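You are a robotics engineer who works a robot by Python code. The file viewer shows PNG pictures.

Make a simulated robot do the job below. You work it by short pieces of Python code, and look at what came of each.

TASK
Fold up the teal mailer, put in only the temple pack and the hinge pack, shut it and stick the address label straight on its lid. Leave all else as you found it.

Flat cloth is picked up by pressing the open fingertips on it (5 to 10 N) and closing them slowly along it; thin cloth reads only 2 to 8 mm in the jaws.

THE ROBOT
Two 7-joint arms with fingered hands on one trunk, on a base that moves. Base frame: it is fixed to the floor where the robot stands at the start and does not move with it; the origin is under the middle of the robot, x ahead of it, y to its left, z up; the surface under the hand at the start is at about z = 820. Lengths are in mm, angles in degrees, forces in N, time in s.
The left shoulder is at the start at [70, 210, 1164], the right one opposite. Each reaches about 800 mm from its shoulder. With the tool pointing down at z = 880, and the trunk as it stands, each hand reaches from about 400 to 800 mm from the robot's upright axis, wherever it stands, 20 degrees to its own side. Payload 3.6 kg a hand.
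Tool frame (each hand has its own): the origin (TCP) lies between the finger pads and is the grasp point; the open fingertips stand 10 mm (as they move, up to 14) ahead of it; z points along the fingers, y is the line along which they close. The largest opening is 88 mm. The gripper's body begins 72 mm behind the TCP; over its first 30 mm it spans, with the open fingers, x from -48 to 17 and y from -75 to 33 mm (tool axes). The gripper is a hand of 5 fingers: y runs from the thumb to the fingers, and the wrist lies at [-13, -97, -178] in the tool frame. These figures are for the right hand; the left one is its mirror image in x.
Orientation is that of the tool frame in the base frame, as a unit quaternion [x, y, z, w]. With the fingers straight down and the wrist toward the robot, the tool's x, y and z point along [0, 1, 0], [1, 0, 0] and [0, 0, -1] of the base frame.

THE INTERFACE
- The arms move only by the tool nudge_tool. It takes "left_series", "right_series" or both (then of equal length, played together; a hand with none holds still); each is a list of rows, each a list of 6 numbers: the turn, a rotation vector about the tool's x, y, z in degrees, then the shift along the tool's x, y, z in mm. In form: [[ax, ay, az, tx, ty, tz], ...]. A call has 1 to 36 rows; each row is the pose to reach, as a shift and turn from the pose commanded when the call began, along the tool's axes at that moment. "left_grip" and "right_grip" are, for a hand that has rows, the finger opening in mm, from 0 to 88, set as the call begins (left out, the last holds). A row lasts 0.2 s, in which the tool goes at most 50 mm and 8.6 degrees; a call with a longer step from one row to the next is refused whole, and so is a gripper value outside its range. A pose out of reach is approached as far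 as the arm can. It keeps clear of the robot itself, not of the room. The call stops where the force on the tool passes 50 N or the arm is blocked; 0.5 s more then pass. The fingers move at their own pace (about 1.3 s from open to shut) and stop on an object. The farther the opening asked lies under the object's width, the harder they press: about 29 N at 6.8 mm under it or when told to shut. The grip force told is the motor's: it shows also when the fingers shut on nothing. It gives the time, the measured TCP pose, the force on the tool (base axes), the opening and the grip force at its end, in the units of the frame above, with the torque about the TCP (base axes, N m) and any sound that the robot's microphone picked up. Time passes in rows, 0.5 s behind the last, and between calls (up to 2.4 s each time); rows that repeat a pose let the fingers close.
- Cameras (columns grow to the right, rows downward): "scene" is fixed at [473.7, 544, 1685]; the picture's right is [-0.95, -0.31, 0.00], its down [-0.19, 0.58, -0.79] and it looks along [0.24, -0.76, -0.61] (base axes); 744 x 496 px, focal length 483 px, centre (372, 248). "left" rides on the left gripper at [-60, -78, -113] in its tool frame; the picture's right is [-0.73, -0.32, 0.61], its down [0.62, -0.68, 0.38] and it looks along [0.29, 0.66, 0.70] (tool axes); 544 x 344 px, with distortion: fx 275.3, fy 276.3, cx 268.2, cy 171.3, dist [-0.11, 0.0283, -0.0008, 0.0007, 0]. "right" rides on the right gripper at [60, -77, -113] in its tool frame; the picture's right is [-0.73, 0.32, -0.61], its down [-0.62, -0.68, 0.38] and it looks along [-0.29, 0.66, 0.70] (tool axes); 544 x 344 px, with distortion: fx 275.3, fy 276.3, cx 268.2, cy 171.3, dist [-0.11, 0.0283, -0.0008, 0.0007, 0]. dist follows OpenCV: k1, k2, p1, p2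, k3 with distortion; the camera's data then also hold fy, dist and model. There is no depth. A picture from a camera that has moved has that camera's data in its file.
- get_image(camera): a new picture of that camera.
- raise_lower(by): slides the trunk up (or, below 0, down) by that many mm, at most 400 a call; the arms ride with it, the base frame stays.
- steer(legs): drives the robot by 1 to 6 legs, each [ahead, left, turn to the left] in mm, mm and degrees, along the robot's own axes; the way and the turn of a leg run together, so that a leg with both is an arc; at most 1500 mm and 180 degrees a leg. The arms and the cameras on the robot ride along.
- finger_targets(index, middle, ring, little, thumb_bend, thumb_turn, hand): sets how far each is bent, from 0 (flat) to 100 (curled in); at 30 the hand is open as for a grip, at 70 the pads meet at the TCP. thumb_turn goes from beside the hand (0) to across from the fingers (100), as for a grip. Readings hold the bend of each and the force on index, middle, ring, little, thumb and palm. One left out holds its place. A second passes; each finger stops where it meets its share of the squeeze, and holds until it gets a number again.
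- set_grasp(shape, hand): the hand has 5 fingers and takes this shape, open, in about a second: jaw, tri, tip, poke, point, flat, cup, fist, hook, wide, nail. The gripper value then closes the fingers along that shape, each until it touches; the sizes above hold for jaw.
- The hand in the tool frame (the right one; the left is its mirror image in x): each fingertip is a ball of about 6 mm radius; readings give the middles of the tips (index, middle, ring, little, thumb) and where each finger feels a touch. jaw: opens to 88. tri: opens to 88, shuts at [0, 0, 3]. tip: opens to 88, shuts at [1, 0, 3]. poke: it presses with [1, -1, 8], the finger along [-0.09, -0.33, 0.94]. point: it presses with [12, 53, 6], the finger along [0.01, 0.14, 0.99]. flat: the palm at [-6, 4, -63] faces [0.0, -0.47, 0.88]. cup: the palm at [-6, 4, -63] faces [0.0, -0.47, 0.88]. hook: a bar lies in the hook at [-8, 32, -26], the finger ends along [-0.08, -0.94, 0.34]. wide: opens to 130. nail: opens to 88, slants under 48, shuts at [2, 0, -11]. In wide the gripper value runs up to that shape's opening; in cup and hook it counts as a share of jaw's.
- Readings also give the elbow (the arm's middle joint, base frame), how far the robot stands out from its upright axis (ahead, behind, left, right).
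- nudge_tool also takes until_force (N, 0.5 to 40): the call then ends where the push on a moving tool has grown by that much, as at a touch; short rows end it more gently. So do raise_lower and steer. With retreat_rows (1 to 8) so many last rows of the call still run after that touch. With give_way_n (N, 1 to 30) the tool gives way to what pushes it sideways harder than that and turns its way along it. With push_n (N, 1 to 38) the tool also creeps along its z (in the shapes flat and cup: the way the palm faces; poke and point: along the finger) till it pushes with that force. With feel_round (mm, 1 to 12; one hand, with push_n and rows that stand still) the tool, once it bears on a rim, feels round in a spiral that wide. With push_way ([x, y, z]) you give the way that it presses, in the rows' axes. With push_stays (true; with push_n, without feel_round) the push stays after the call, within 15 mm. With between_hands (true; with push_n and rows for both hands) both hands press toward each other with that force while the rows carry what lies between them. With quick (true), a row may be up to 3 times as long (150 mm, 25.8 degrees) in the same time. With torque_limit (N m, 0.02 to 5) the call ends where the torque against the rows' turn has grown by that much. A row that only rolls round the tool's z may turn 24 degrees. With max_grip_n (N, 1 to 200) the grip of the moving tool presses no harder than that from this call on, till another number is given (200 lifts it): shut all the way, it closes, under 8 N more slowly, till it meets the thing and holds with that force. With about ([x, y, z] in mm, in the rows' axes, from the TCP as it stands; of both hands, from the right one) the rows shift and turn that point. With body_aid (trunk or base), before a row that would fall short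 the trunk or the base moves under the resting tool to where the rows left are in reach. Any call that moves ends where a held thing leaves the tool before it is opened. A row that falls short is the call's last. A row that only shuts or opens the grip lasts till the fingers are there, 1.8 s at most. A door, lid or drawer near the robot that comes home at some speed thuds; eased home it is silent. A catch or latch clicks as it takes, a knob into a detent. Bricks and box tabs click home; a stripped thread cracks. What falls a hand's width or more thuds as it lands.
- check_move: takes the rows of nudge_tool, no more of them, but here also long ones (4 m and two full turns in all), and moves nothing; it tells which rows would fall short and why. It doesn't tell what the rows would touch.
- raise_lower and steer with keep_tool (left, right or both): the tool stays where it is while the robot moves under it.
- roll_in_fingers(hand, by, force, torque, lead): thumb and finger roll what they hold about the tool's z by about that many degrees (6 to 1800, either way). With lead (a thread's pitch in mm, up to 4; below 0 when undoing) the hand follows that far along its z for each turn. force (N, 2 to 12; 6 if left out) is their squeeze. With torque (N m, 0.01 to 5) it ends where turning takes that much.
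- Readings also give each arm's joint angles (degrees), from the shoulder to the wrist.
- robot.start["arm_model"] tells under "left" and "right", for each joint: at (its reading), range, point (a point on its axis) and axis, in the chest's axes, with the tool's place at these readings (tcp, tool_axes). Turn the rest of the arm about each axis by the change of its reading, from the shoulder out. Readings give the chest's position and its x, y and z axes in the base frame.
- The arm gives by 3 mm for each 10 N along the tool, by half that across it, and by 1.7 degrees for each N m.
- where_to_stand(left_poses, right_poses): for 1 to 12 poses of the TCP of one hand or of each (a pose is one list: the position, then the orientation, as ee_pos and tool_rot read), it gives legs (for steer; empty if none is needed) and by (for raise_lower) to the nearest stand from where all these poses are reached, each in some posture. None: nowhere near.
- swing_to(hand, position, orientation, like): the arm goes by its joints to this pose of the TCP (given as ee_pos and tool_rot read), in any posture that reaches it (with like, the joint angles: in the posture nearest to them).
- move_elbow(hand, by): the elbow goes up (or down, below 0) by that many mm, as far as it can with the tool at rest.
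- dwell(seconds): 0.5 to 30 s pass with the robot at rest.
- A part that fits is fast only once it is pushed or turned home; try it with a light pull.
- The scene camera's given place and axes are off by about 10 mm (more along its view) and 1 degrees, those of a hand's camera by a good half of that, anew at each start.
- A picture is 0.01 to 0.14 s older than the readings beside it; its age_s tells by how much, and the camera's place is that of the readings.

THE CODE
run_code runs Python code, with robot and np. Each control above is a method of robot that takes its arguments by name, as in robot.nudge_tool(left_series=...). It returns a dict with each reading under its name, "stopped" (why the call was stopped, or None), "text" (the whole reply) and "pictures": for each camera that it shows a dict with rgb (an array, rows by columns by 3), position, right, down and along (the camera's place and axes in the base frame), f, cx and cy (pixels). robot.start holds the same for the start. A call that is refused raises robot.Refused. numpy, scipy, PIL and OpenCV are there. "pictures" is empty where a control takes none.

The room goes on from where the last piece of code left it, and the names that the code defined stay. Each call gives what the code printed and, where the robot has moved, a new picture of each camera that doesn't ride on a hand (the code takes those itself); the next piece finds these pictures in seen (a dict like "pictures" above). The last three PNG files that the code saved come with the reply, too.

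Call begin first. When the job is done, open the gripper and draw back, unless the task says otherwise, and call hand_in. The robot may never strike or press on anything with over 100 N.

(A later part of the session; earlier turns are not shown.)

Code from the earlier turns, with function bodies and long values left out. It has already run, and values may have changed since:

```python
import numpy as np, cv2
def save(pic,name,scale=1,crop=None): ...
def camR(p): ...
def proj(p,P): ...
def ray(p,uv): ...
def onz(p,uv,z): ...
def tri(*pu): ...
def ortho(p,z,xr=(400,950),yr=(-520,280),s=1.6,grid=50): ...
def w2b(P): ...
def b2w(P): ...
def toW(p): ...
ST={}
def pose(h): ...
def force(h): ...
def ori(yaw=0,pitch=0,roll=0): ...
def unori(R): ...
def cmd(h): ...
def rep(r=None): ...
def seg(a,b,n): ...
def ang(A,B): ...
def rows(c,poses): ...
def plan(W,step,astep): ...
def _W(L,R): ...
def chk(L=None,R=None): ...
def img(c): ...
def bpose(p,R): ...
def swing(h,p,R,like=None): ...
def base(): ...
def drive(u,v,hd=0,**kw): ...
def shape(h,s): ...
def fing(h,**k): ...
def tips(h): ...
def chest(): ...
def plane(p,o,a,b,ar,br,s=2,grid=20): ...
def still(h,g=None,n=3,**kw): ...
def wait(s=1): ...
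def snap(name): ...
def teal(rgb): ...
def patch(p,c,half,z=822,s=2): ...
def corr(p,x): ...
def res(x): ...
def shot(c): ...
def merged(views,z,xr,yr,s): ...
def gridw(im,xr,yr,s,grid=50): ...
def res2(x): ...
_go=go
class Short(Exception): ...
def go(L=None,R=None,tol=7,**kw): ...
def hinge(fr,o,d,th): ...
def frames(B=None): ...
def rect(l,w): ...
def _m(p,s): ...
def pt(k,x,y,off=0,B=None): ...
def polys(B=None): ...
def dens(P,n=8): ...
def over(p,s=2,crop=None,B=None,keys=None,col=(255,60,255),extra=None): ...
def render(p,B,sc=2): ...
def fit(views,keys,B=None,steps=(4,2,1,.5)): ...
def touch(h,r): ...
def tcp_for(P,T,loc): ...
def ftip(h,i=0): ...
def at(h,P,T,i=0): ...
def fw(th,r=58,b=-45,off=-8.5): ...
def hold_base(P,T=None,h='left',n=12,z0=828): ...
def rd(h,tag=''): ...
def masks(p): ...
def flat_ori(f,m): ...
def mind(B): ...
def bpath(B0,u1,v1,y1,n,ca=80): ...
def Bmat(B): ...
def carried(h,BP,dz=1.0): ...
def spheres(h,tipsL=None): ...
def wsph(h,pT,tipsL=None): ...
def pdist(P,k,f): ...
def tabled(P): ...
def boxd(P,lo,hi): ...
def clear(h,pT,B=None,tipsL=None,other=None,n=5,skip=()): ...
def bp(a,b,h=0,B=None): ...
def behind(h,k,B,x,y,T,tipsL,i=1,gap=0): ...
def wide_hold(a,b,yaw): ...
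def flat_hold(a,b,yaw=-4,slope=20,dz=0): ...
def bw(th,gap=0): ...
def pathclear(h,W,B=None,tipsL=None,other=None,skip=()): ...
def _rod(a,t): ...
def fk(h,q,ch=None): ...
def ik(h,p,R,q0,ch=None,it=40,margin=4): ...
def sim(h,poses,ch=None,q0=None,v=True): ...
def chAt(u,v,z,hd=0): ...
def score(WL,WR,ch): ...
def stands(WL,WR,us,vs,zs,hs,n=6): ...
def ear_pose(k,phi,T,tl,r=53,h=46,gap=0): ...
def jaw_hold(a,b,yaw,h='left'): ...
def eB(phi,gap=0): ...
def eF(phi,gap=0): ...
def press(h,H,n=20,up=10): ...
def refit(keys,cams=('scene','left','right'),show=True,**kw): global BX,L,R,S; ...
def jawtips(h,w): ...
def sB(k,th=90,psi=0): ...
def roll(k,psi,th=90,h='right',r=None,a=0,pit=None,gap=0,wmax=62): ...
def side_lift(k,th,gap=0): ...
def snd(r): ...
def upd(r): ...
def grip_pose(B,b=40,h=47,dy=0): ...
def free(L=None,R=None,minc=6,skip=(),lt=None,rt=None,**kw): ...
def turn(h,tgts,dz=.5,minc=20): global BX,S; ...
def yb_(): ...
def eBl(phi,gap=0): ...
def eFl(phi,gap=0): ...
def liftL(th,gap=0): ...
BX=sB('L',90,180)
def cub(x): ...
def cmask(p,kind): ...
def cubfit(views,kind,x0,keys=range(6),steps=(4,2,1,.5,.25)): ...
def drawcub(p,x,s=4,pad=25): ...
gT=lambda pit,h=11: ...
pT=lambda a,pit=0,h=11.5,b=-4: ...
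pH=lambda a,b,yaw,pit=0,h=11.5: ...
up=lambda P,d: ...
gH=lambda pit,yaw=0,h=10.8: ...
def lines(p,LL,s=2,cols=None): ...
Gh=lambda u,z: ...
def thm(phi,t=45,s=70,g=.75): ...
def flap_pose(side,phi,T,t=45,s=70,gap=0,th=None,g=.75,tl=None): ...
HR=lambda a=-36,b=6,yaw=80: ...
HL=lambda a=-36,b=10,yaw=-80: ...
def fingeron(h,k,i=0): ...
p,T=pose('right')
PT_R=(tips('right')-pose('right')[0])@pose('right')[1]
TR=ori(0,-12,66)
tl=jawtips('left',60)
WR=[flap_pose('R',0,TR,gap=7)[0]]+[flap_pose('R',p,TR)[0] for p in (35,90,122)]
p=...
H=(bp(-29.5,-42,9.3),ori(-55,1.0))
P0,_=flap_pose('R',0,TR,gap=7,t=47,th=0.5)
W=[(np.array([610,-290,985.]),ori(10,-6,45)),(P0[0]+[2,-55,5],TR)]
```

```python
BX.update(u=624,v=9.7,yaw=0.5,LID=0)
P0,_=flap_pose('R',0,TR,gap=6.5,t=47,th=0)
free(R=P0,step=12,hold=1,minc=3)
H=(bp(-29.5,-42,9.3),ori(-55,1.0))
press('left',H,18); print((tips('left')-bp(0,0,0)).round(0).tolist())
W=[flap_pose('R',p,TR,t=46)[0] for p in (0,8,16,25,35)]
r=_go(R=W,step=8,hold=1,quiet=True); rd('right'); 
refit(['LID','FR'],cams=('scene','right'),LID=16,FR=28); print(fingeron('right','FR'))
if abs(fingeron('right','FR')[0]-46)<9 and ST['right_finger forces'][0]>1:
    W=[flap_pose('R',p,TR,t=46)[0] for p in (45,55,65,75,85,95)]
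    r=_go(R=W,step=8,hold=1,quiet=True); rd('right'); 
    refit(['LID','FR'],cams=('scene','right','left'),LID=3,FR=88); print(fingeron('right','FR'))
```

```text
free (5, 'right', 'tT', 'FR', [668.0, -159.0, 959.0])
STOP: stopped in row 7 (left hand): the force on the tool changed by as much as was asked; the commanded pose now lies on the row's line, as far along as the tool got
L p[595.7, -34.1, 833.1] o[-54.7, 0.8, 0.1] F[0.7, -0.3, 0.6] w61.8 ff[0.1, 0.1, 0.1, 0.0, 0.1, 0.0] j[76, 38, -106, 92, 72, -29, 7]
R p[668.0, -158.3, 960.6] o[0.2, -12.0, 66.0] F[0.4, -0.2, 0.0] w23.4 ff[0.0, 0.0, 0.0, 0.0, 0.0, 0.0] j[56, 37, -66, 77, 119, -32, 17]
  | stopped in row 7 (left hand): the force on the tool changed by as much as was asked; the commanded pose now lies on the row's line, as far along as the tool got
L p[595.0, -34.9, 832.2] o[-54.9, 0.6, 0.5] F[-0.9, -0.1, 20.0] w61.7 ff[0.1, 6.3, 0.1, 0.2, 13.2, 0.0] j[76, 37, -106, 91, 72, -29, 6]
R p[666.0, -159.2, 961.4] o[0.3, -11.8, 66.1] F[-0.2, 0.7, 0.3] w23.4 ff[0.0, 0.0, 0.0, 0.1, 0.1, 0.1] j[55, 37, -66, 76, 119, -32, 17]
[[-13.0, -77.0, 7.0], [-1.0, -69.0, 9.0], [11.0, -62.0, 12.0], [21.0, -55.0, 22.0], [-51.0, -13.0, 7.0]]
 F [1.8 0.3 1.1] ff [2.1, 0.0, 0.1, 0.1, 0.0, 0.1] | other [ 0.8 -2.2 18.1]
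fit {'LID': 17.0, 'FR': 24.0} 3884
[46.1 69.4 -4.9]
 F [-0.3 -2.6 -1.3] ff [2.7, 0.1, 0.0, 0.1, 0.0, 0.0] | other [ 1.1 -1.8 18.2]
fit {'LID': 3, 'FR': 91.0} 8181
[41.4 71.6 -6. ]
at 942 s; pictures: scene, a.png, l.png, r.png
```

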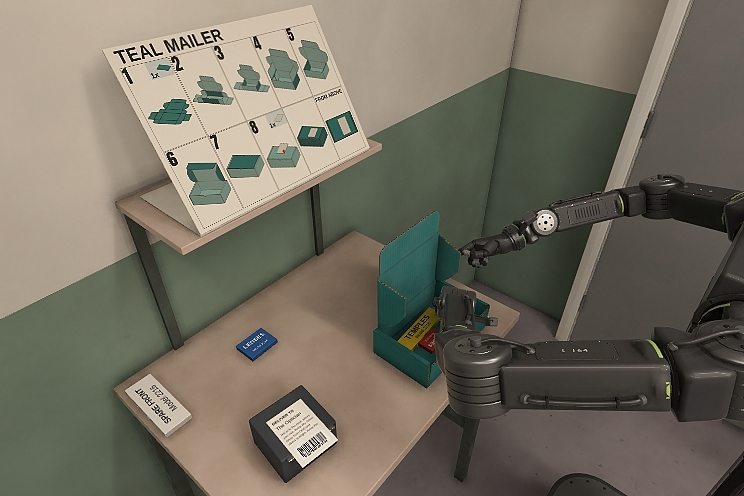

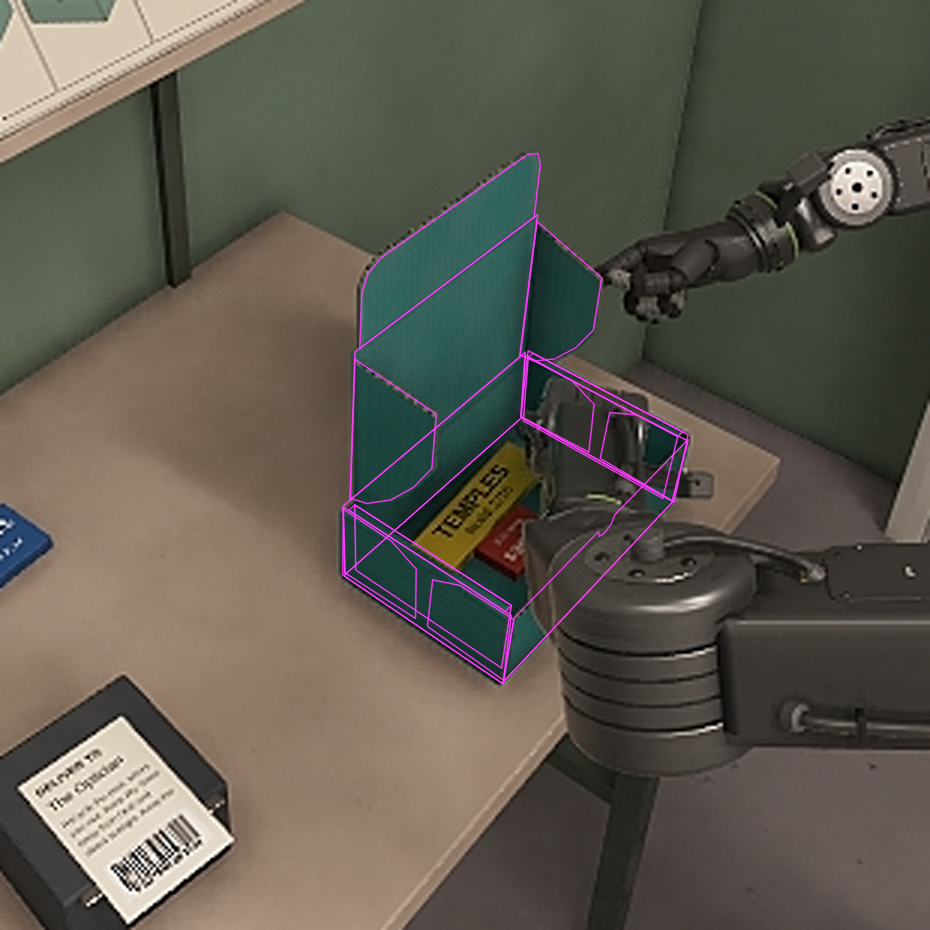

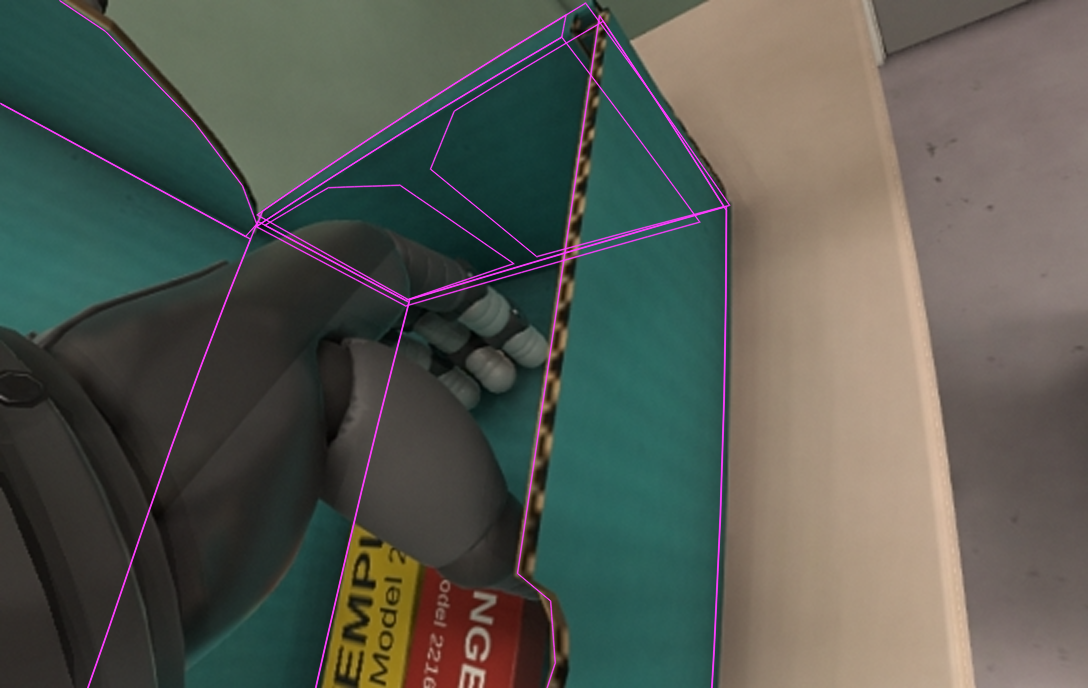

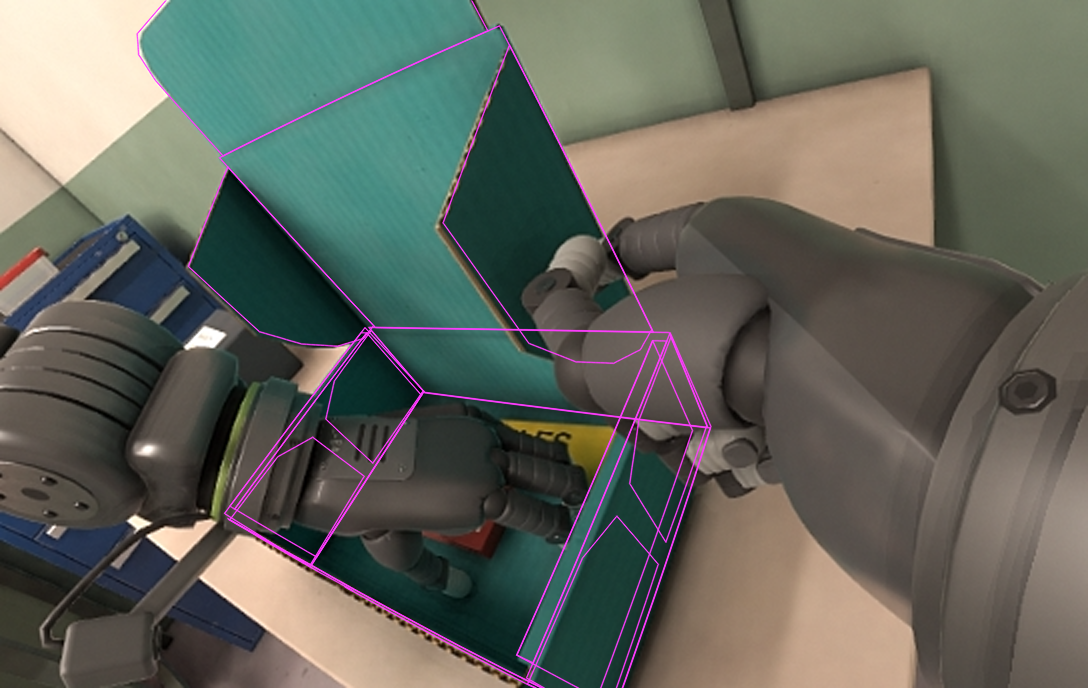

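```python
W=[flap_pose('R',p,TR,t=44,g=.6)[0] for p in (105,113,120)]
r=_go(R=W,step=8,hold=1,quiet=True); rd('right'); 
refit(['LID','FR'],cams=('scene','left','right'),LID=-4,FR=118,show=False)
print(fingeron('right','FR'))
W=[flap_pose('R',p,TR,t=44,g=g)[0] for p,g in ((105,.3),(90,0),(75,0),(65,0))]
r=_go(R=W,step=10,hold=2,quiet=True); rd('right'); 
refit(['LID','FR','FL'],cams=('scene','left','right'),LID=0,FR=92)
print(fingeron('right','FR'))
```

```text
F [-1.  -2.4 -0.5] ff [2.7, 0.0, 0.0, 0.0, 0.0, 0.0] | other [ 1.6 -1.7 19.1]
fit {'LID': -1.0, 'FR': 126} 8583
[ 36.   72.5 -10.2]
 F [ 0.7 -1.  -0.1] ff [0.1, 0.0, 0.1, 0.0, 0.0, 0.1] | other [ 0.4 -2.2 18.1]
fit {'LID': 3.0, 'FR': 80.0, 'FL': 101.0} 8632
[ 37.5  72.3 -17.7]
at 946 s; pictures: scene, a.png, l.png, r.png
```

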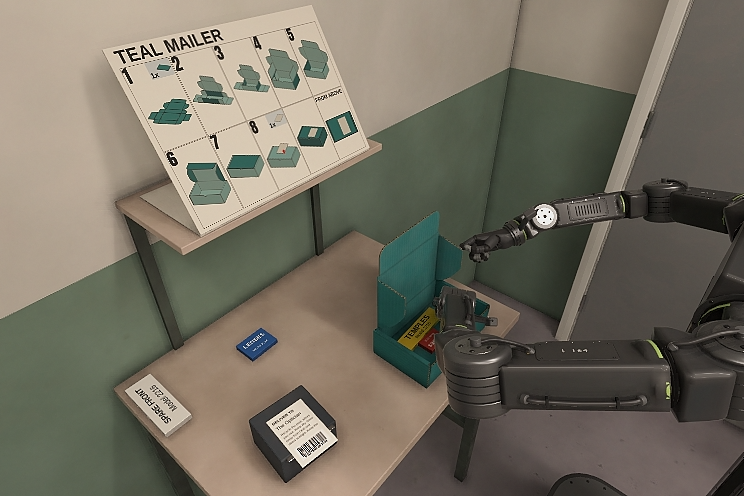

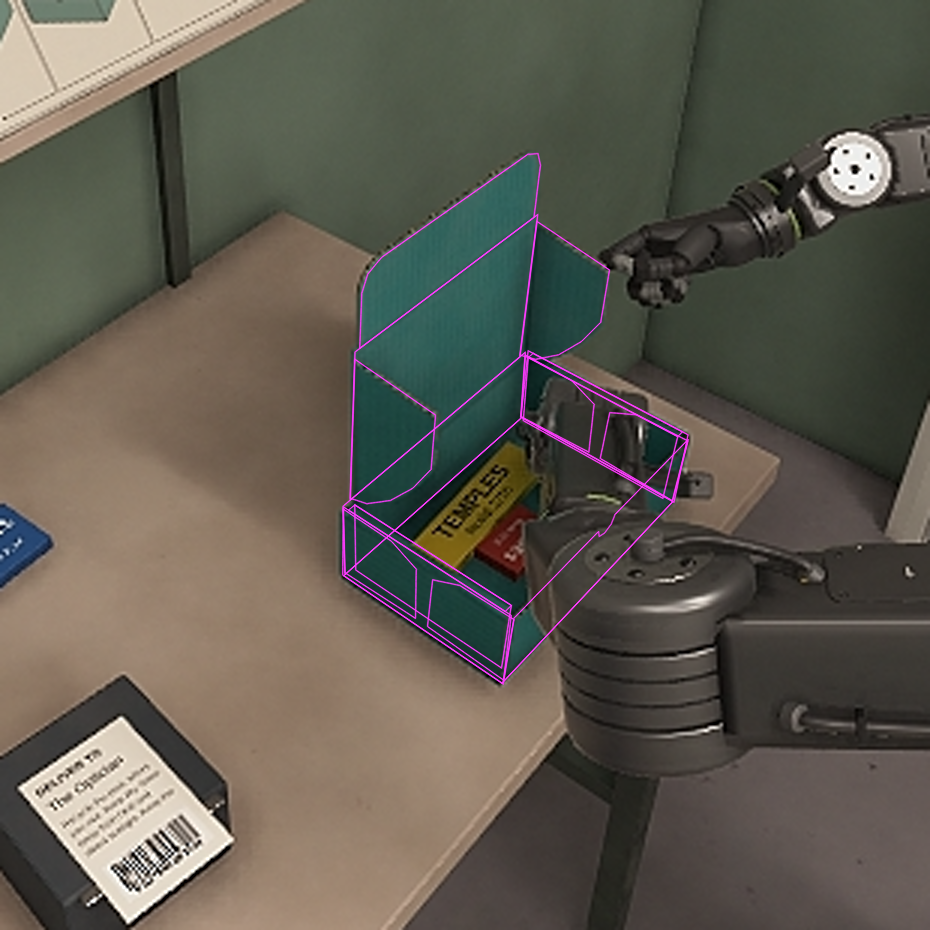

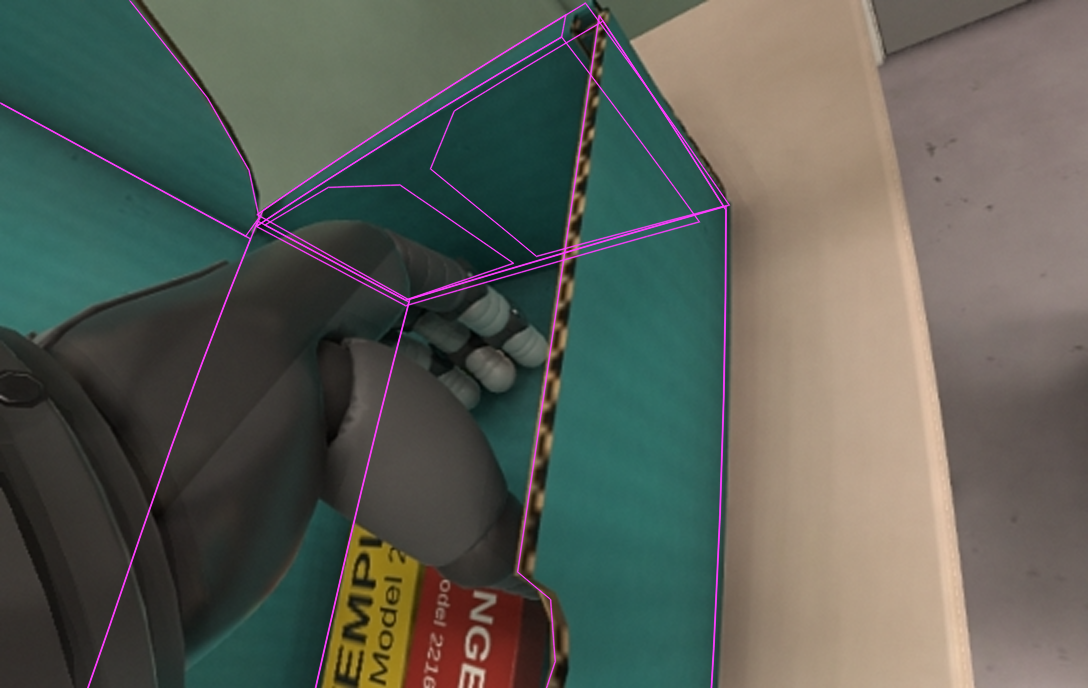

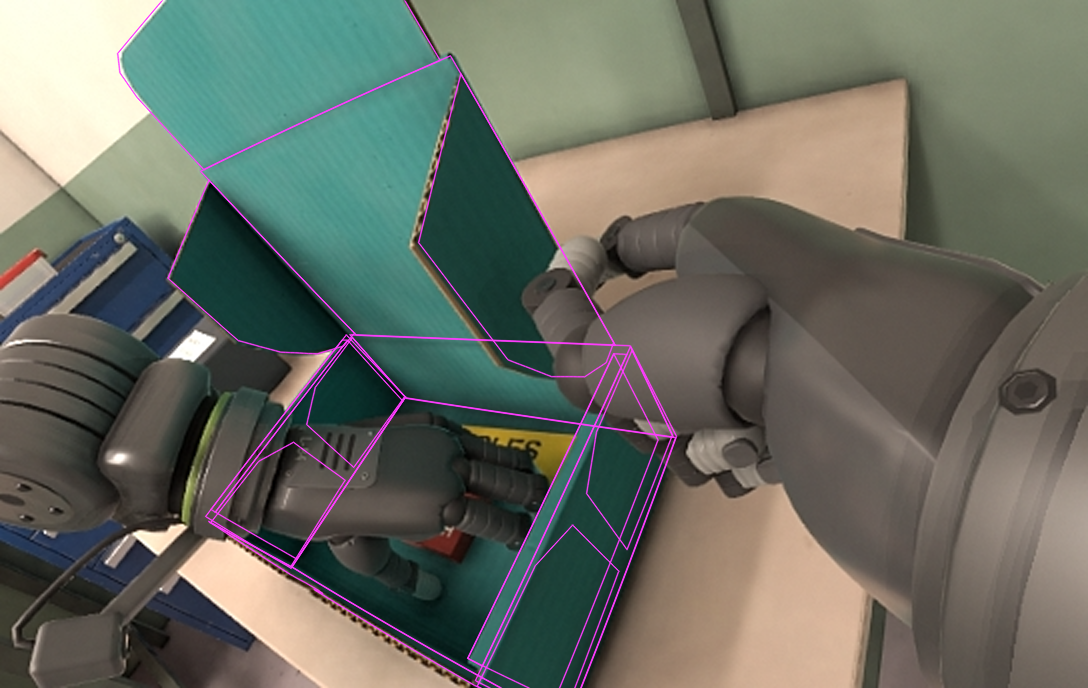

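```python
W=[flap_pose('R',p,TR,t=44,g=g)[0] for p,g in ((80,0),(95,.2),(110,.5),(120,.6),(129,.6))]
r=_go(R=W,step=9,hold=3,quiet=True); rd('right'); 
refit(['LID','FR'],cams=('scene','left','right'),LID=-4,FR=130,show=False)
print(fingeron('right','FR'))
W=[flap_pose('R',p,TR,t=44,g=g)[0] for p,g in ((118,.5),(105,.3),(90,0),(75,0),(65,0))]
r=_go(R=W,step=10,hold=2,quiet=True); rd('right'); 
refit(['LID','FR','FL'],cams=('scene','left','right'),LID=2,FR=92)
print(fingeron('right','FR'))
```

```text
F [-1.2 -3.7 -0.9] ff [3.3, 0.0, 0.0, 0.1, 0.0, 0.0] | other [ 0.8 -0.8 17.9]
fit {'LID': -4, 'FR': 138} 8484
[ 35.3  71.4 -10.1]
 F [ 0.5 -0.3  0.4] ff [0.0, 0.1, 0.0, 0.0, 0.0, 0.0] | other [ 0.  -1.  18.2]
fit {'LID': 0, 'FR': 92, 'FL': 104.0} 7840
[ 34.   68.2 -27.6]
at 950 s; pictures: scene, a.png, l.png, r.png
```

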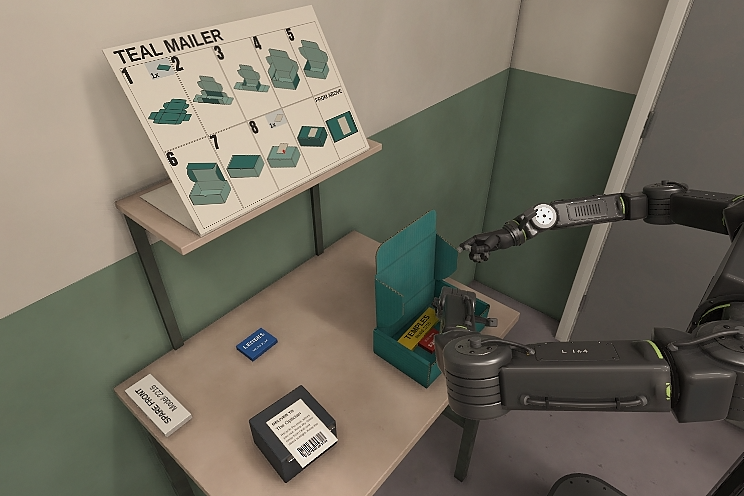

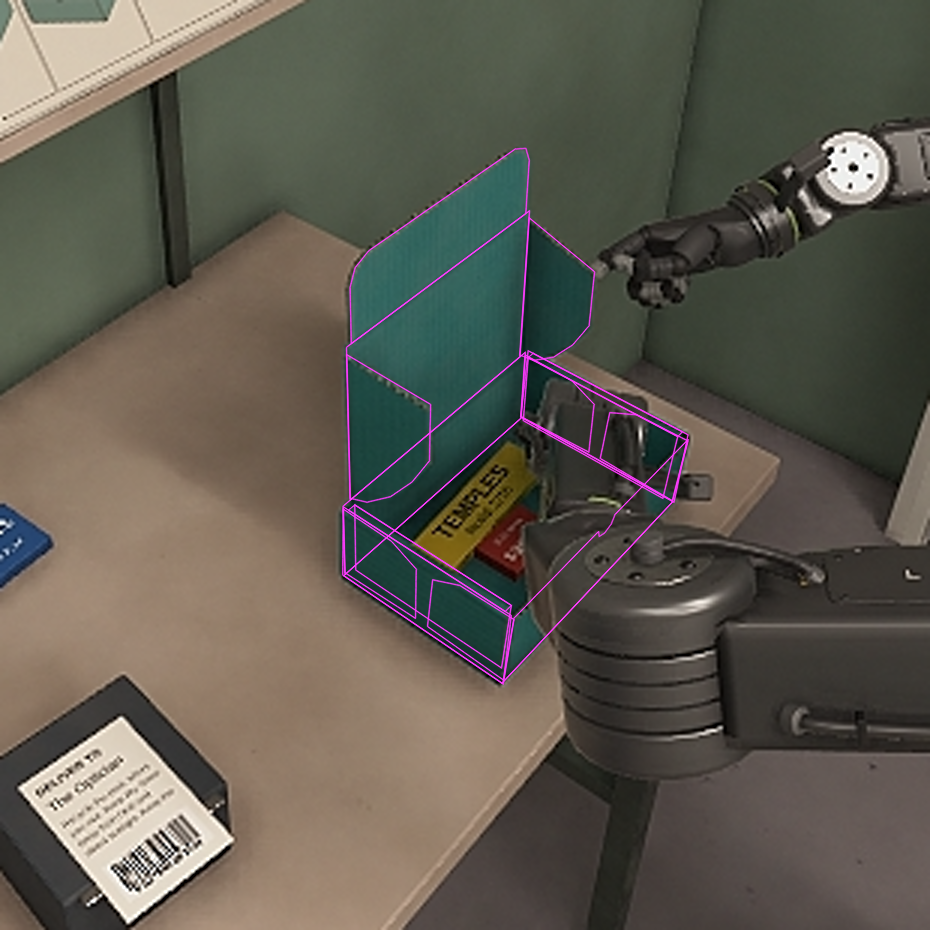

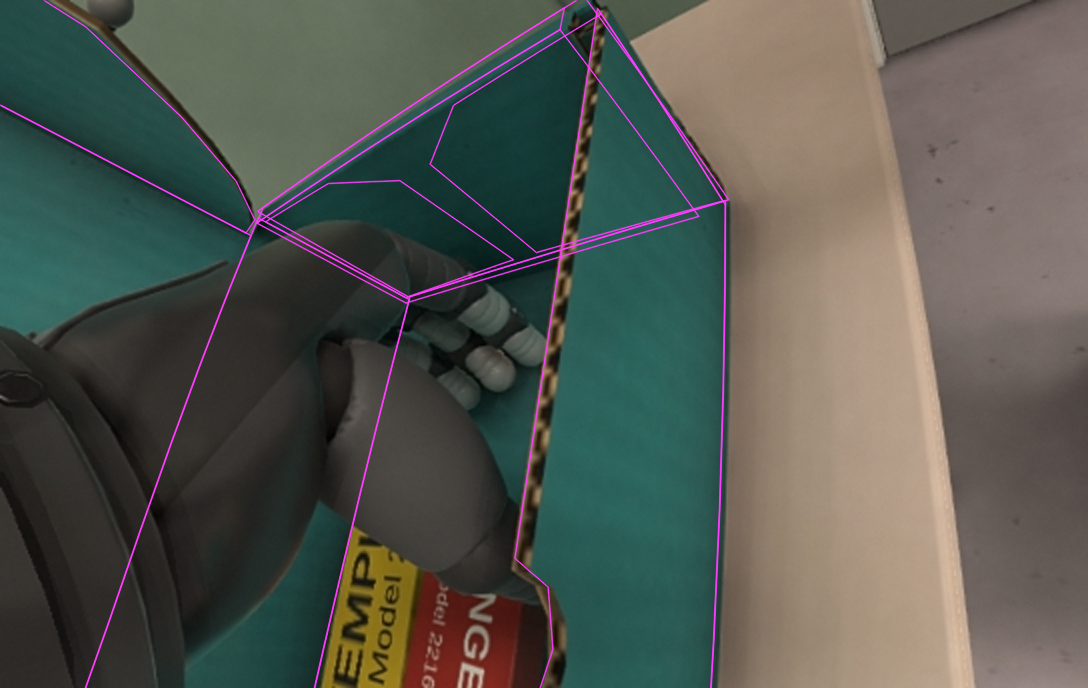

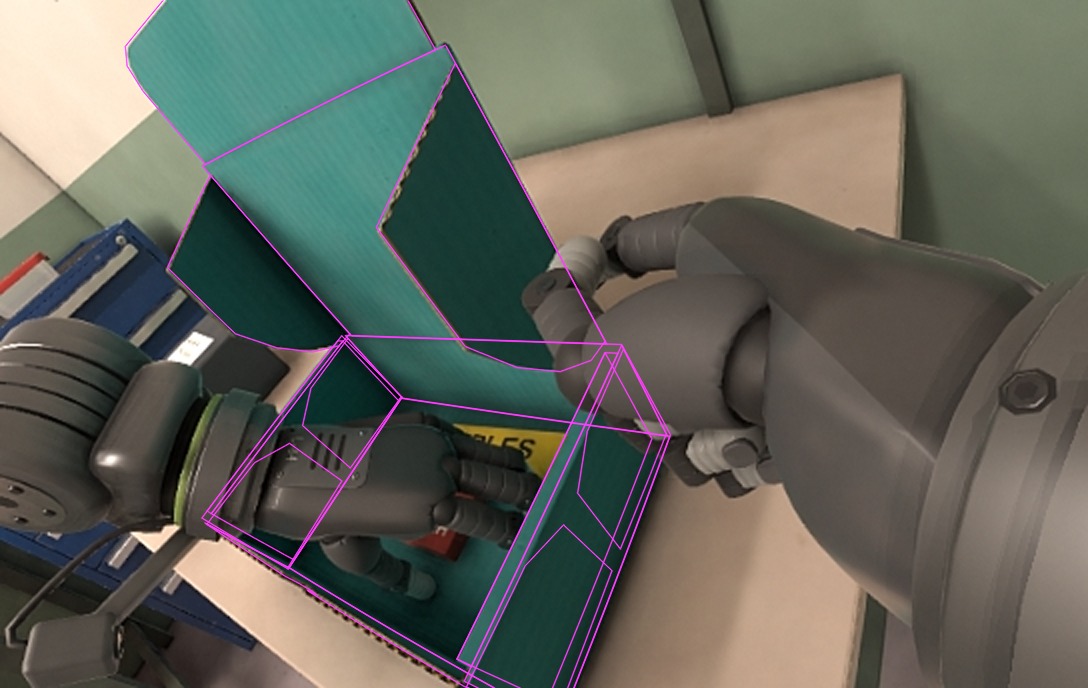

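```python
BX.update(LID=0.5,FL=103,FR=92)
def tuck_pose(th,tau,lead,d=38,b=-50,dz=0,yaw=0):
    B=dict(BX,LID=th,T=tau); T=ori(BX['yaw']+yaw,th-2+tau+lead)
    return (pt('T',d,b,-1.3,B)-T@np.array([0,0,3.])+[0,0,dz],T),B
SEQ=[(0.5,0,0),(6,6,12),(4,20,18),(0,35,15),(-4,50,8),(-7,65,0),(-9,80,-6),(-10,97,-10)]
tr=jawtips('right',3)
res=[]
for w in (10,36):
  tl=jawtips('left',w)
  for yaw in (-20,-35,-50,-65):
    for a in (-42,-34,-26):
      for b in (58,66,74):
        H=(bp(a,b,9.6),ori(yaw,1.0)); t=tl@H[1].T+H[0]-bp(0,0,0)
        pk=min(min(max(-29-q[0],q[1]-38), 9-q[0])-6 for q in t[[0,1,2,4]])
        c=min(clear('left',H,tuck_pose(*s)[1],tl,wsph('right',tuck_pose(*s)[0],tr)[0],1,skip=('base','table'))[0] for s in (SEQ[1],SEQ[-1]))
        res.append((min(c[0],pk+4),c,round(pk),w,yaw,a,b))
res.sort(key=lambda x:-x[0]); 
for r in res[:6]: print(r)
for s in SEQ: P,B=tuck_pose(*s); print(s,P[0].round(),clear('right',P,B,tr,None,2,skip=('T',)))
```

```text
(np.float64(7.341735813896435), (9, 'palm', 'S2L'), 3, 10, -35, -26, 58)
(7, (7, 't', 'F'), 5, 10, -20, -26, 58)
(np.float64(6.098334789667092), (9, 'palm', 'S2L'), 2, 10, -50, -26, 58)
(6, (6, 't', 'F'), 2, 10, -50, -34, 58)
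(np.float64(5.650399904739402), (10, 'palm', 'S2L'), 2, 10, -65, -26, 58)
(np.float64(5.580587620752411), (10, 'palm', 'S2L'), 2, 10, -65, -34, 58)
(0.5, 0, 0) [ 708.  -40. 1081.] [(31, 'mT', 'LID'), (32, 'iT', 'LID')]
(6, 6, 12) [ 685.  -40. 1081.] [(31, 'tT', 'LID'), (33, 'mT', 'LID')]
(4, 20, 18) [ 681.  -40. 1078.] [(31, 'tT', 'LID'), (34, 'mT', 'LID')]
(0, 35, 15) [ 685.  -40. 1075.] [(31, 'tT', 'LID'), (34, 'mT', 'LID')]
(-4, 50, 8) [ 689.  -40. 1070.] [(32, 'tT', 'LID'), (34, 'iT', 'LID')]
(-7, 65, 0) [ 691.  -40. 1063.] [(33, 'iT', 'LID'), (33, 'mT', 'LID')]
(-9, 80, -6) [ 692.  -40. 1054.] [(32, 'mT', 'LID'), (33, 'iT', 'LID')]
(-10, 97, -10) [ 691.  -40. 1043.] [(28, 'lT', 'FR'), (32, 'iT', 'LID')]
at 950 s; pictures: none, as the robot has not moved
```

```python
H=(bp(-28,59,9.6),ori(-38,1.0)); tl=jawtips('left',12)
print((tl@H[1].T+H[0]-bp(0,0,0)).round(0).tolist())
for s in (SEQ[1],SEQ[4],SEQ[-1],(-10,105,0)):
    P,B=tuck_pose(*s); print(s,clear('left',H,B,tl,wsph('right',P,tr)[0],5,skip=('base','table','F','S2L','S3L','SL','eFL')))
WR=[up(tuck_pose(*SEQ[0])[0],45)]+[tuck_pose(*s)[0] for s in (SEQ[0],SEQ[3],SEQ[5],SEQ[7],(-10,105,0))]
stands([up(H,95),H],WR,[20,70,120],[-110,-40,30],[1185,1235,1285],[-10,5],6)
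print(ST['trunk travel left (down, up)'],chest()[0] if isinstance(chest(),tuple) else chest())
```

```text
[[-22.0, 47.0, 7.0], [-13.0, 58.0, 7.0], [-5.0, 69.0, 10.0], [5.0, 79.0, 21.0], [-38.0, 66.0, 8.0]]
(6, 6, 12) [(31, 'lT', 'eBL'), (32, 'palm', 'eBL'), (33, 'palm', 'FL'), (34, 'l', 'eBL'), (35, 'l', 'FL')]
(-4, 50, 8) [(31, 'lT', 'eBL'), (32, 'palm', 'eBL'), (34, 'l', 'eBL'), (41, 'l', 'FL'), (41, 'rT', 'eBL')]
(-10, 97, -10) [(31, 'lT', 'eBL'), (32, 'palm', 'eBL'), (34, 'l', 'eBL'), (41, 'rT', 'eBL'), (44, 'l', 'FL')]
(-10, 105, 0) [(31, 'lT', 'eBL'), (32, 'palm', 'eBL'), (34, 'l', 'eBL'), (35, 'palm', 'other'), (39, 't', 'other')]
[(5.5, 120, 30, 1285, -10), (5.4, 20, 30, 1185, -10), (5.3, 20, 30, 1235, -10), (5.1, 70, 30, 1285, -10), (5.0, 70, -40, 1285, 5), (4.7, 70, -40, 1235, -10)]
[-735.0, 205.0] [  65.  -112.  1198.8]
at 950 s; pictures: none, as the robot has not moved
```

```python
for st in ((60,-40,1200,0),(60,60,1250,0)):
    ch=chAt(*st); print(st); sim('right',WR,ch); sim('left',[up(H,95),H],ch)
for lead0 in (0,20):
    WR=[(up(tuck_pose(0.5,0,lead0)[0],40))]+[tuck_pose(*s)[0] for s in ((0.5,0,lead0),SEQ[3],SEQ[5],SEQ[7],(-10,105,0))]
    print(lead0); stands([],WR,[60,120,180],[-40,60,160],[1235,1285,1335,1385],[-10,10],4)
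stands([up(H,95),H],[],[60,120,180],[-40,60,160],[1235,1285,1335],[-10,10],12)
```

```text
(60, -40, 1200, 0)
[ 708.  -40. 1126.] [ 109.    9. -102.   65.   81.  -70.   59.] 0.1 elb [ 421. -272. 1295.] wr [ 616.  -53. 1307.]
[ 708.  -40. 1081.] [ 108.    9. -109.   68.   81.  -63.   63.] 0.0 elb [ 424. -272. 1288.] wr [ 616.  -53. 1262.]
[ 685.  -40. 1075.] [ 118.    4. -138.  103.   19.  -76.  137.] 0.1 elb [ 411. -251. 1324.] wr [ 488.  -54. 1122.]
[ 691.  -40. 1063.] [ 116.    0. -143.   99.   14.  -77.  143.] 21.0 elb [ 415. -234. 1314.] wr [ 503.  -58. 1097.]
[ 691.  -40. 1043.] [ 57.  19. -85.  90. -56. -75. 103.] 0.2 elb [ 382. -321. 1040.] wr [494. -54. 995.]
[ 691.  -40. 1036.] [ 47.  12. -77.  74. -88. -74. 118.] 0.2 elb [ 357. -289.  996.] wr [518. -54. 930.]
[595.  68. 926.] [  84.   46. -101.  106.   62.  -43.   33.] 0.0 elb [ 360.  372. 1172.] wr [ 524.  140. 1102.]
[595.  68. 831.] [  74.   42. -104.   97.   51.  -34.   37.] 0.0 elb [ 365.  355. 1125.] wr [ 524.  140. 1007.]
(60, 60, 1250, 0)
[ 708.  -40. 1126.] [ 104.   26. -101.   79.   74.  -66.   57.] 0.2 elb [ 410. -261. 1313.] wr [ 615.  -53. 1307.]
[ 708.  -40. 1081.] [ 102.   26. -107.   80.   72.  -60.   61.] 0.0 elb [ 412. -259. 1303.] wr [ 616.  -53. 1262.]
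[ 685.  -40. 1075.] [  91.   35. -115.  109.   -9.  -75.  113.] 0.0 elb [ 396. -304. 1242.] wr [ 488.  -54. 1122.]
[ 691.  -40. 1063.] [  80.   35. -110.  105.  -24.  -76.  113.] 0.0 elb [ 390. -304. 1197.] wr [ 490.  -54. 1082.]
[ 691.  -40. 1043.] [ 56.  33. -92.  92. -60. -75. 117.] 0.1 elb [ 357. -291. 1098.] wr [494. -54. 995.]
[ 691.  -40. 1036.] [ 41.  24. -75.  74. -93. -74. 131.] 0.1 elb [ 328. -249. 1037.] wr [518. -54. 930.]
[595.  68. 926.] [ 76.  29. -99.  96.  49. -46.  46.] 0.0 elb [ 402.  395. 1178.] wr [ 524.  140. 1102.]
[595.  68. 831.] [  66.   25. -101.   84.   40.  -37.   47.] 0.0 elb [ 393.  372. 1128.] wr [ 524.  140. 1007.]
0
[(7.1, 120, 160, 1235, -10), (6.8, 180, 160, 1285, -10), (6.7, 60, 60, 1235, -10), (6.3, 120, 160, 1285, -10)]
20
[(7.8, 60, 160, 1235, -10), (7.4, 120, 160, 1235, -10), (6.7, 180, 60, 1285, -10), (6.7, 120, 160, 1285, -10)]
[(34.4, 60, 160, 1285, -10), (34.2, 60, 160, 1335, -10), (34.2, 60, 60, 1285, -10), (34.2, 60, 60, 1235, -10), (33.9, 60, 60, 1335, -10), (33.7, 120, 60, 1335, -10), (33.1, 120, 60, 1235, 10), (33.1, 60, 160, 1235, -10), (32.1, 120, -40, 1235, 10), (31.6, 120, -40, 1285, 10), (31.6, 60, 60, 1235, 10), (31.4, 120, 160, 1335, -10)]
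at 950 s; pictures: none, as the robot has not moved
```

```python
from scipy.spatial.transform import Rotation as Ro
def tuck_pose(th,tau,lead,d=41,b=-32,dz=0,psi=30):
    B=dict(BX,LID=th,T=tau); T=ori(BX['yaw'],th-2+tau+lead)@Ro.from_euler('y',psi,degrees=True).as_matrix()
    return (pt('T',d,b,-1.3,B)-T@np.array([0,0,3.])+[0,0,dz],T),B
for psi in (0,20,35):
    Q=[tuck_pose(*s,psi=psi) for s in (SEQ[0],SEQ[3],SEQ[5],SEQ[7],(-10,105,0))]
    WR=[up(Q[0][0],40)]+[q[0] for q in Q]
    print(psi,[clear('right',P,B,tr,wsph('left',H,tl)[0],1,skip=('T',))[0] for P,B in Q])
    stands([up(H,95),H],WR,[-60,0,60],[-60,20,100],[1185,1235,1285],[-8,8],4)
```

```text
0 [(34, 'mT', 'LID'), (34, 'tT', 'LID'), (36, 'iT', 'LID'), (34, 'cam', 'other'), (-8, 'wrist80', 'F')]
[(7.0, 60, 100, 1235, -8), (6.8, 60, 100, 1185, -8), (6.0, 0, 100, 1185, -8), (5.7, 60, 100, 1285, -8)]
20 [(29, 'rT', 'LID'), (33, 'rT', 'LID'), (31, 'rT', 'LID'), (30, 'rT', 'LID'), (-9, 'wrist80', 'S2R')]
[(18.0, 60, 100, 1185, -8), (16.5, 0, 100, 1185, 8), (15.0, 60, 20, 1185, -8), (12.9, 60, 20, 1235, -8)]
35 [(24, 'rT', 'LID'), (28, 'rT', 'LID'), (25, 'rT', 'LID'), (18, 'palm', 'FR'), (-8, 'wrist80', 'S2R')]
[(23.8, 0, 100, 1185, 8), (22.5, 60, 100, 1235, -8), (22.2, 60, 100, 1185, -8), (20.4, 0, 100, 1235, 8)]
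at 950 s; pictures: none, as the robot has not moved
```

```python
Q=[tuck_pose(*s) for s in (SEQ[0],SEQ[3],SEQ[5],SEQ[7],(-11,103,-10))]
WR=[up(Q[0][0],40)]+[q[0] for q in Q]
print([clear('right',P,B,tr,wsph('left',H,tl)[0],1,skip=('T',))[0] for P,B in Q])
stands([up(H,95),H],WR,[20,60],[60,100,140],[1185,1220],[-8,0,8],4)
p,T=pose('right')
free(R=[(p+[-15,-40,10],T),(np.array([545,-270,1020.]),ori(20,8,20))],step=30,hold=1)
p,T=pose('left')
free(L=(p+[0,0,14],T),step=5,hold=1,minc=-5,skip=('base','table'))
free(L=[(p+[0,0,105],T),(np.array([550,20,975.]),ori(-40,5))],step=25,hold=1,minc=5)
shape('right','jaw')
drive(45,95,0)
refit(['u','v','yaw','LID'],cams=('scene','right','left'))
```

```text
[(26, 'rT', 'LID'), (29, 'rT', 'LID'), (27, 'rT', 'LID'), (25, 'palm', 'FR'), (21, 'palm', 'FR')]
[(31.2, 20, 140, 1220, -8), (30.0, 20, 140, 1220, 0), (29.8, 60, 140, 1185, -8), (29.5, 20, 140, 1185, 0)]
free (27, 'right', 'iT', 'FR', [614.0, -147.0, 960.0])
free (9, 'left', 't', 'F', [595.0, -34.0, 837.0])
free (9, 'left', 't', 'F', [595.0, -34.0, 852.0])
right jaw [[4.6, 49.7, 2.5], [-9.1, 46.8, 4.0], [-23.3, 39.7, 2.5], [-35.6, 38.6, -12.4], [3.5, -48.4, 1.4]] [30.0, 33.0, 38.0, 43.0, 33.0, 96.0]
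L p[529.3, 220.4, 973.9] o[-40.2, 5.1, -0.1] F[-0.1, 0.3, -0.7] w58.9 ff[0.0, 0.1, 0.0, 0.0, 0.0, 0.0] j[87, 59, -98, 122, 60, -44, 34]
R p[524.3, -70.0, 1019.3] o[19.9, 8.2, 20.1] F[0.6, -0.3, -0.4] w80.5 ff[0.0, 0.0, 0.0, 0.0, 0.0, 0.0] j[75, 69, -80, 126, 64, -43, 52]
base (array([44.7, 83.8]), -0.10000000000000142)
fit {'u': 625.0, 'v': 9.7, 'yaw': 0.5, 'LID': 1.5} 11619
at 961 s; pictures: scene, a.png, l.png, r.png
```

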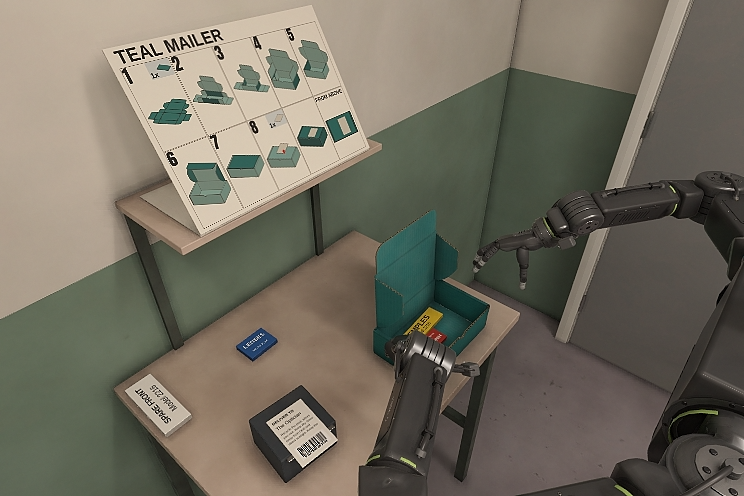

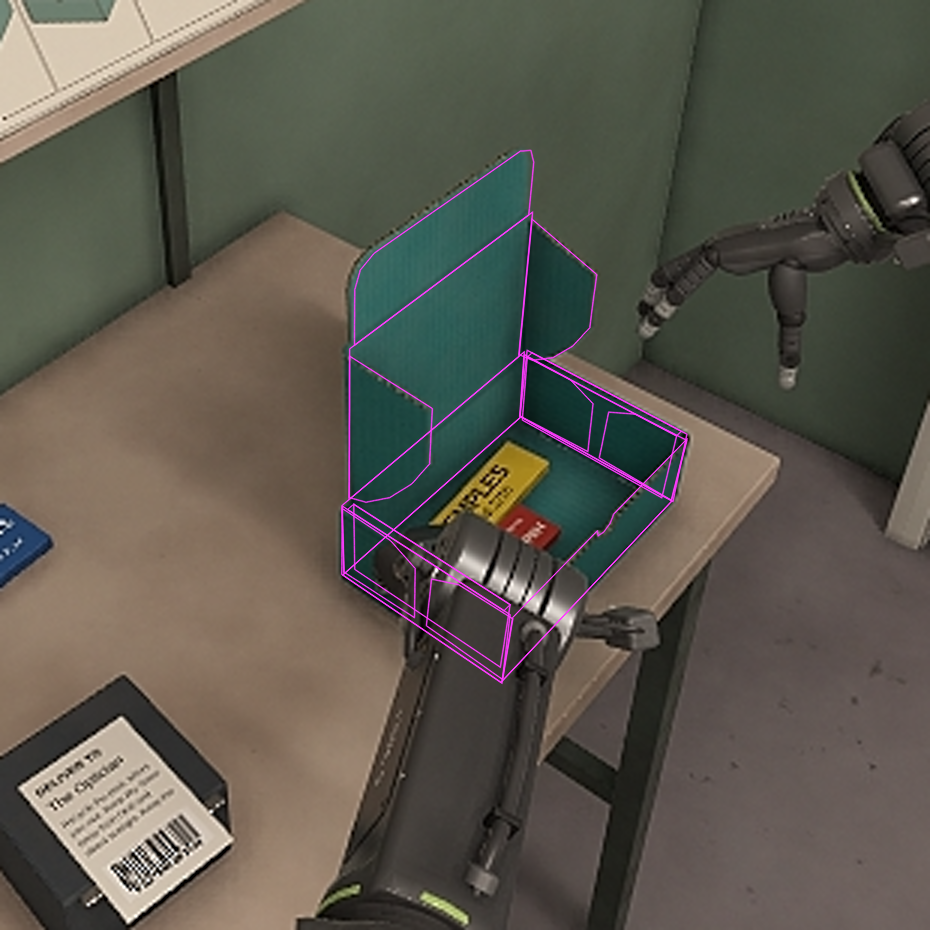

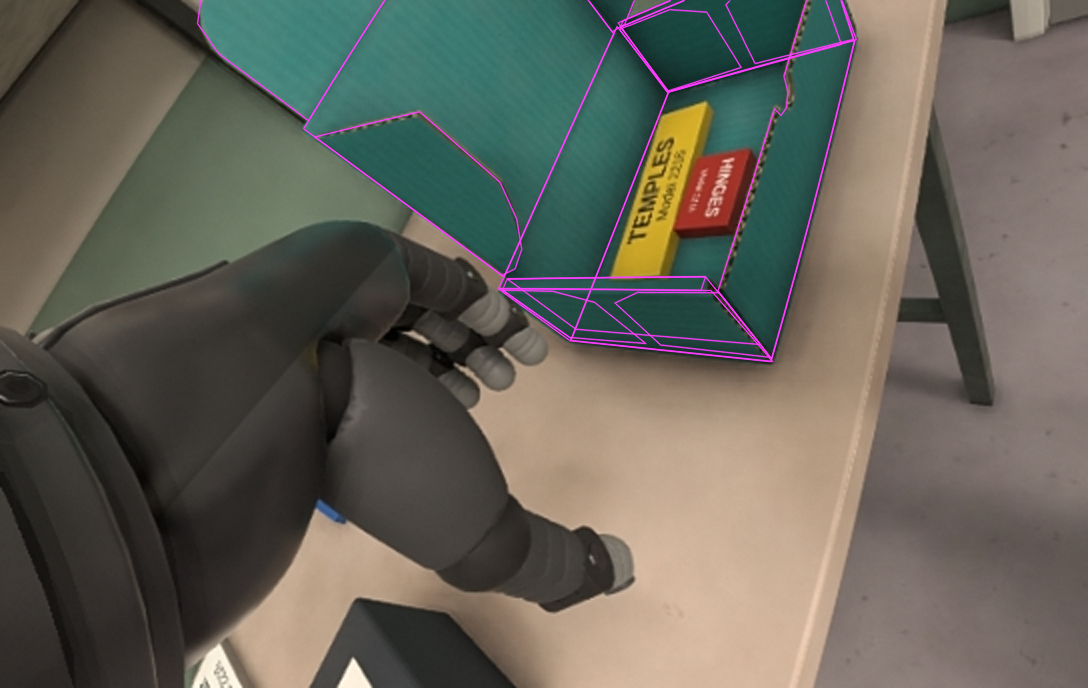

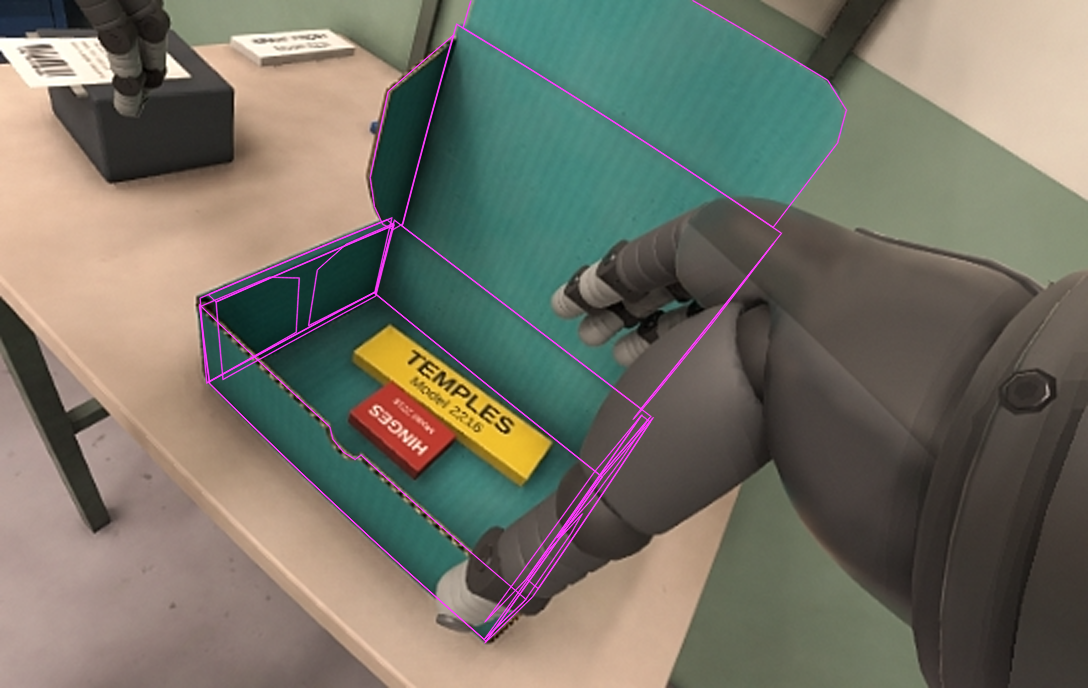

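```python
BX.update(u=624.5,v=9.7,yaw=0.5,LID=0.8)
drive(35,135,0)
P0=tuck_pose(0.8,0,0)[0]
W=[(np.array([570,-50,1140.]),ori(5,8,25)),up(P0,62)]
sim('right',W+[P0]+[tuck_pose(*s)[0] for s in SEQ[1:]])
free(R=W,rg=40,step=30,hold=1)
H=(bp(-28,59,9.6),ori(-38,1.0))
free(L=up(H,105),lg=12,step=25,hold=2); free(L=up(H,25),step=20,hold=1,minc=4)
free(R=up(P0,15),step=15,hold=1); rep()
refit([],cams=('scene','right','left'))
```

```text
L p[519.7, 270.8, 974.1] o[-40.1, 5.1, 0.2] F[-0.4, 0.0, 0.5] w58.9 ff[0.0, 0.0, 0.1, 0.0, 0.0, 0.0] j[87, 59, -98, 122, 60, -44, 34]
R p[516.1, -20.6, 1017.7] o[20.1, 8.2, 20.2] F[0.5, 1.3, 0.5] w80.5 ff[0.0, 0.0, 0.0, 0.0, 0.1, 0.1] j[75, 69, -80, 126, 64, -43, 52]
base (array([ 35.1, 137.8]), 0.3999999999999986)
[ 570.  -50. 1140.] [ 90.  66. -74. 116.  76. -58.  60.] 0.0 elb [ 257. -342. 1209.] wr [ 457. -140. 1282.]
[ 707.  -23. 1146.] [ 93.  40. -77.  71.  90. -60.  41.] 0.0 elb [ 359. -247. 1221.] wr [ 614. -124. 1296.]
[ 707.  -23. 1084.] [ 87.  41. -79.  74.  87. -53.  42.] 0.0 elb [ 355. -254. 1195.] wr [ 614. -124. 1234.]
[ 685.  -23. 1083.] [ 80.  54. -80.  97.  55. -32.  64.] 0.0 elb [ 309. -303. 1173.] wr [ 541. -124. 1184.]
[ 681.  -23. 1081.] [ 62.  55. -66. 103.  15. -24.  83.] 0.0 elb [ 286. -310. 1121.] wr [ 513. -125. 1132.]
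[ 684.  -23. 1077.] [ 51.  52. -56. 103.  -2. -20.  89.] 0.0 elb [ 277. -301. 1084.] wr [ 510. -125. 1104.]
[ 687.  -23. 1072.] [ 45.  49. -49. 101. -10. -16.  90.] 0.0 elb [ 272. -290. 1060.] wr [ 512. -125. 1086.]
[ 689.  -23. 1064.] [ 38.  45. -42.  99. -19. -12.  90.] 0.0 elb [ 265. -276. 1033.] wr [ 513. -125. 1066.]
[ 689.  -23. 1055.] [ 28.  36. -29.  96. -32.  -3.  89.] 0.0 elb [ 250. -240.  987.] wr [ 515. -125. 1036.]
[ 689.  -23. 1043.] [ 20.  16.  -9.  88. -43.  19.  76.] 0.0 elb [ 236. -156.  935.] wr [ 522. -125.  987.]
free (20, 'right', 'rT', 'T', [658.0, -33.0, 1144.0])
free (-2, 'left', 'l', 'FL', [582.0, 104.0, 943.0])
Traceback (most recent call last):
  File "code129", line 8, in <module>
    free(L=up(H,105),lg=12,step=25,hold=2); free(L=up(H,25),step=20,hold=1,minc=4)
    ~~~~^^^^^^^^^^^^^^^^^^^^^^^^^^^^^^^^^^
  File "code71", line 11, in free
    if worst[0]<minc: raise Short('path too close')
                      ^^^^^^^^^^^^^^^^^^^^^^^^^^^^^
Short: path too close
at 968 s; pictures: scene
```

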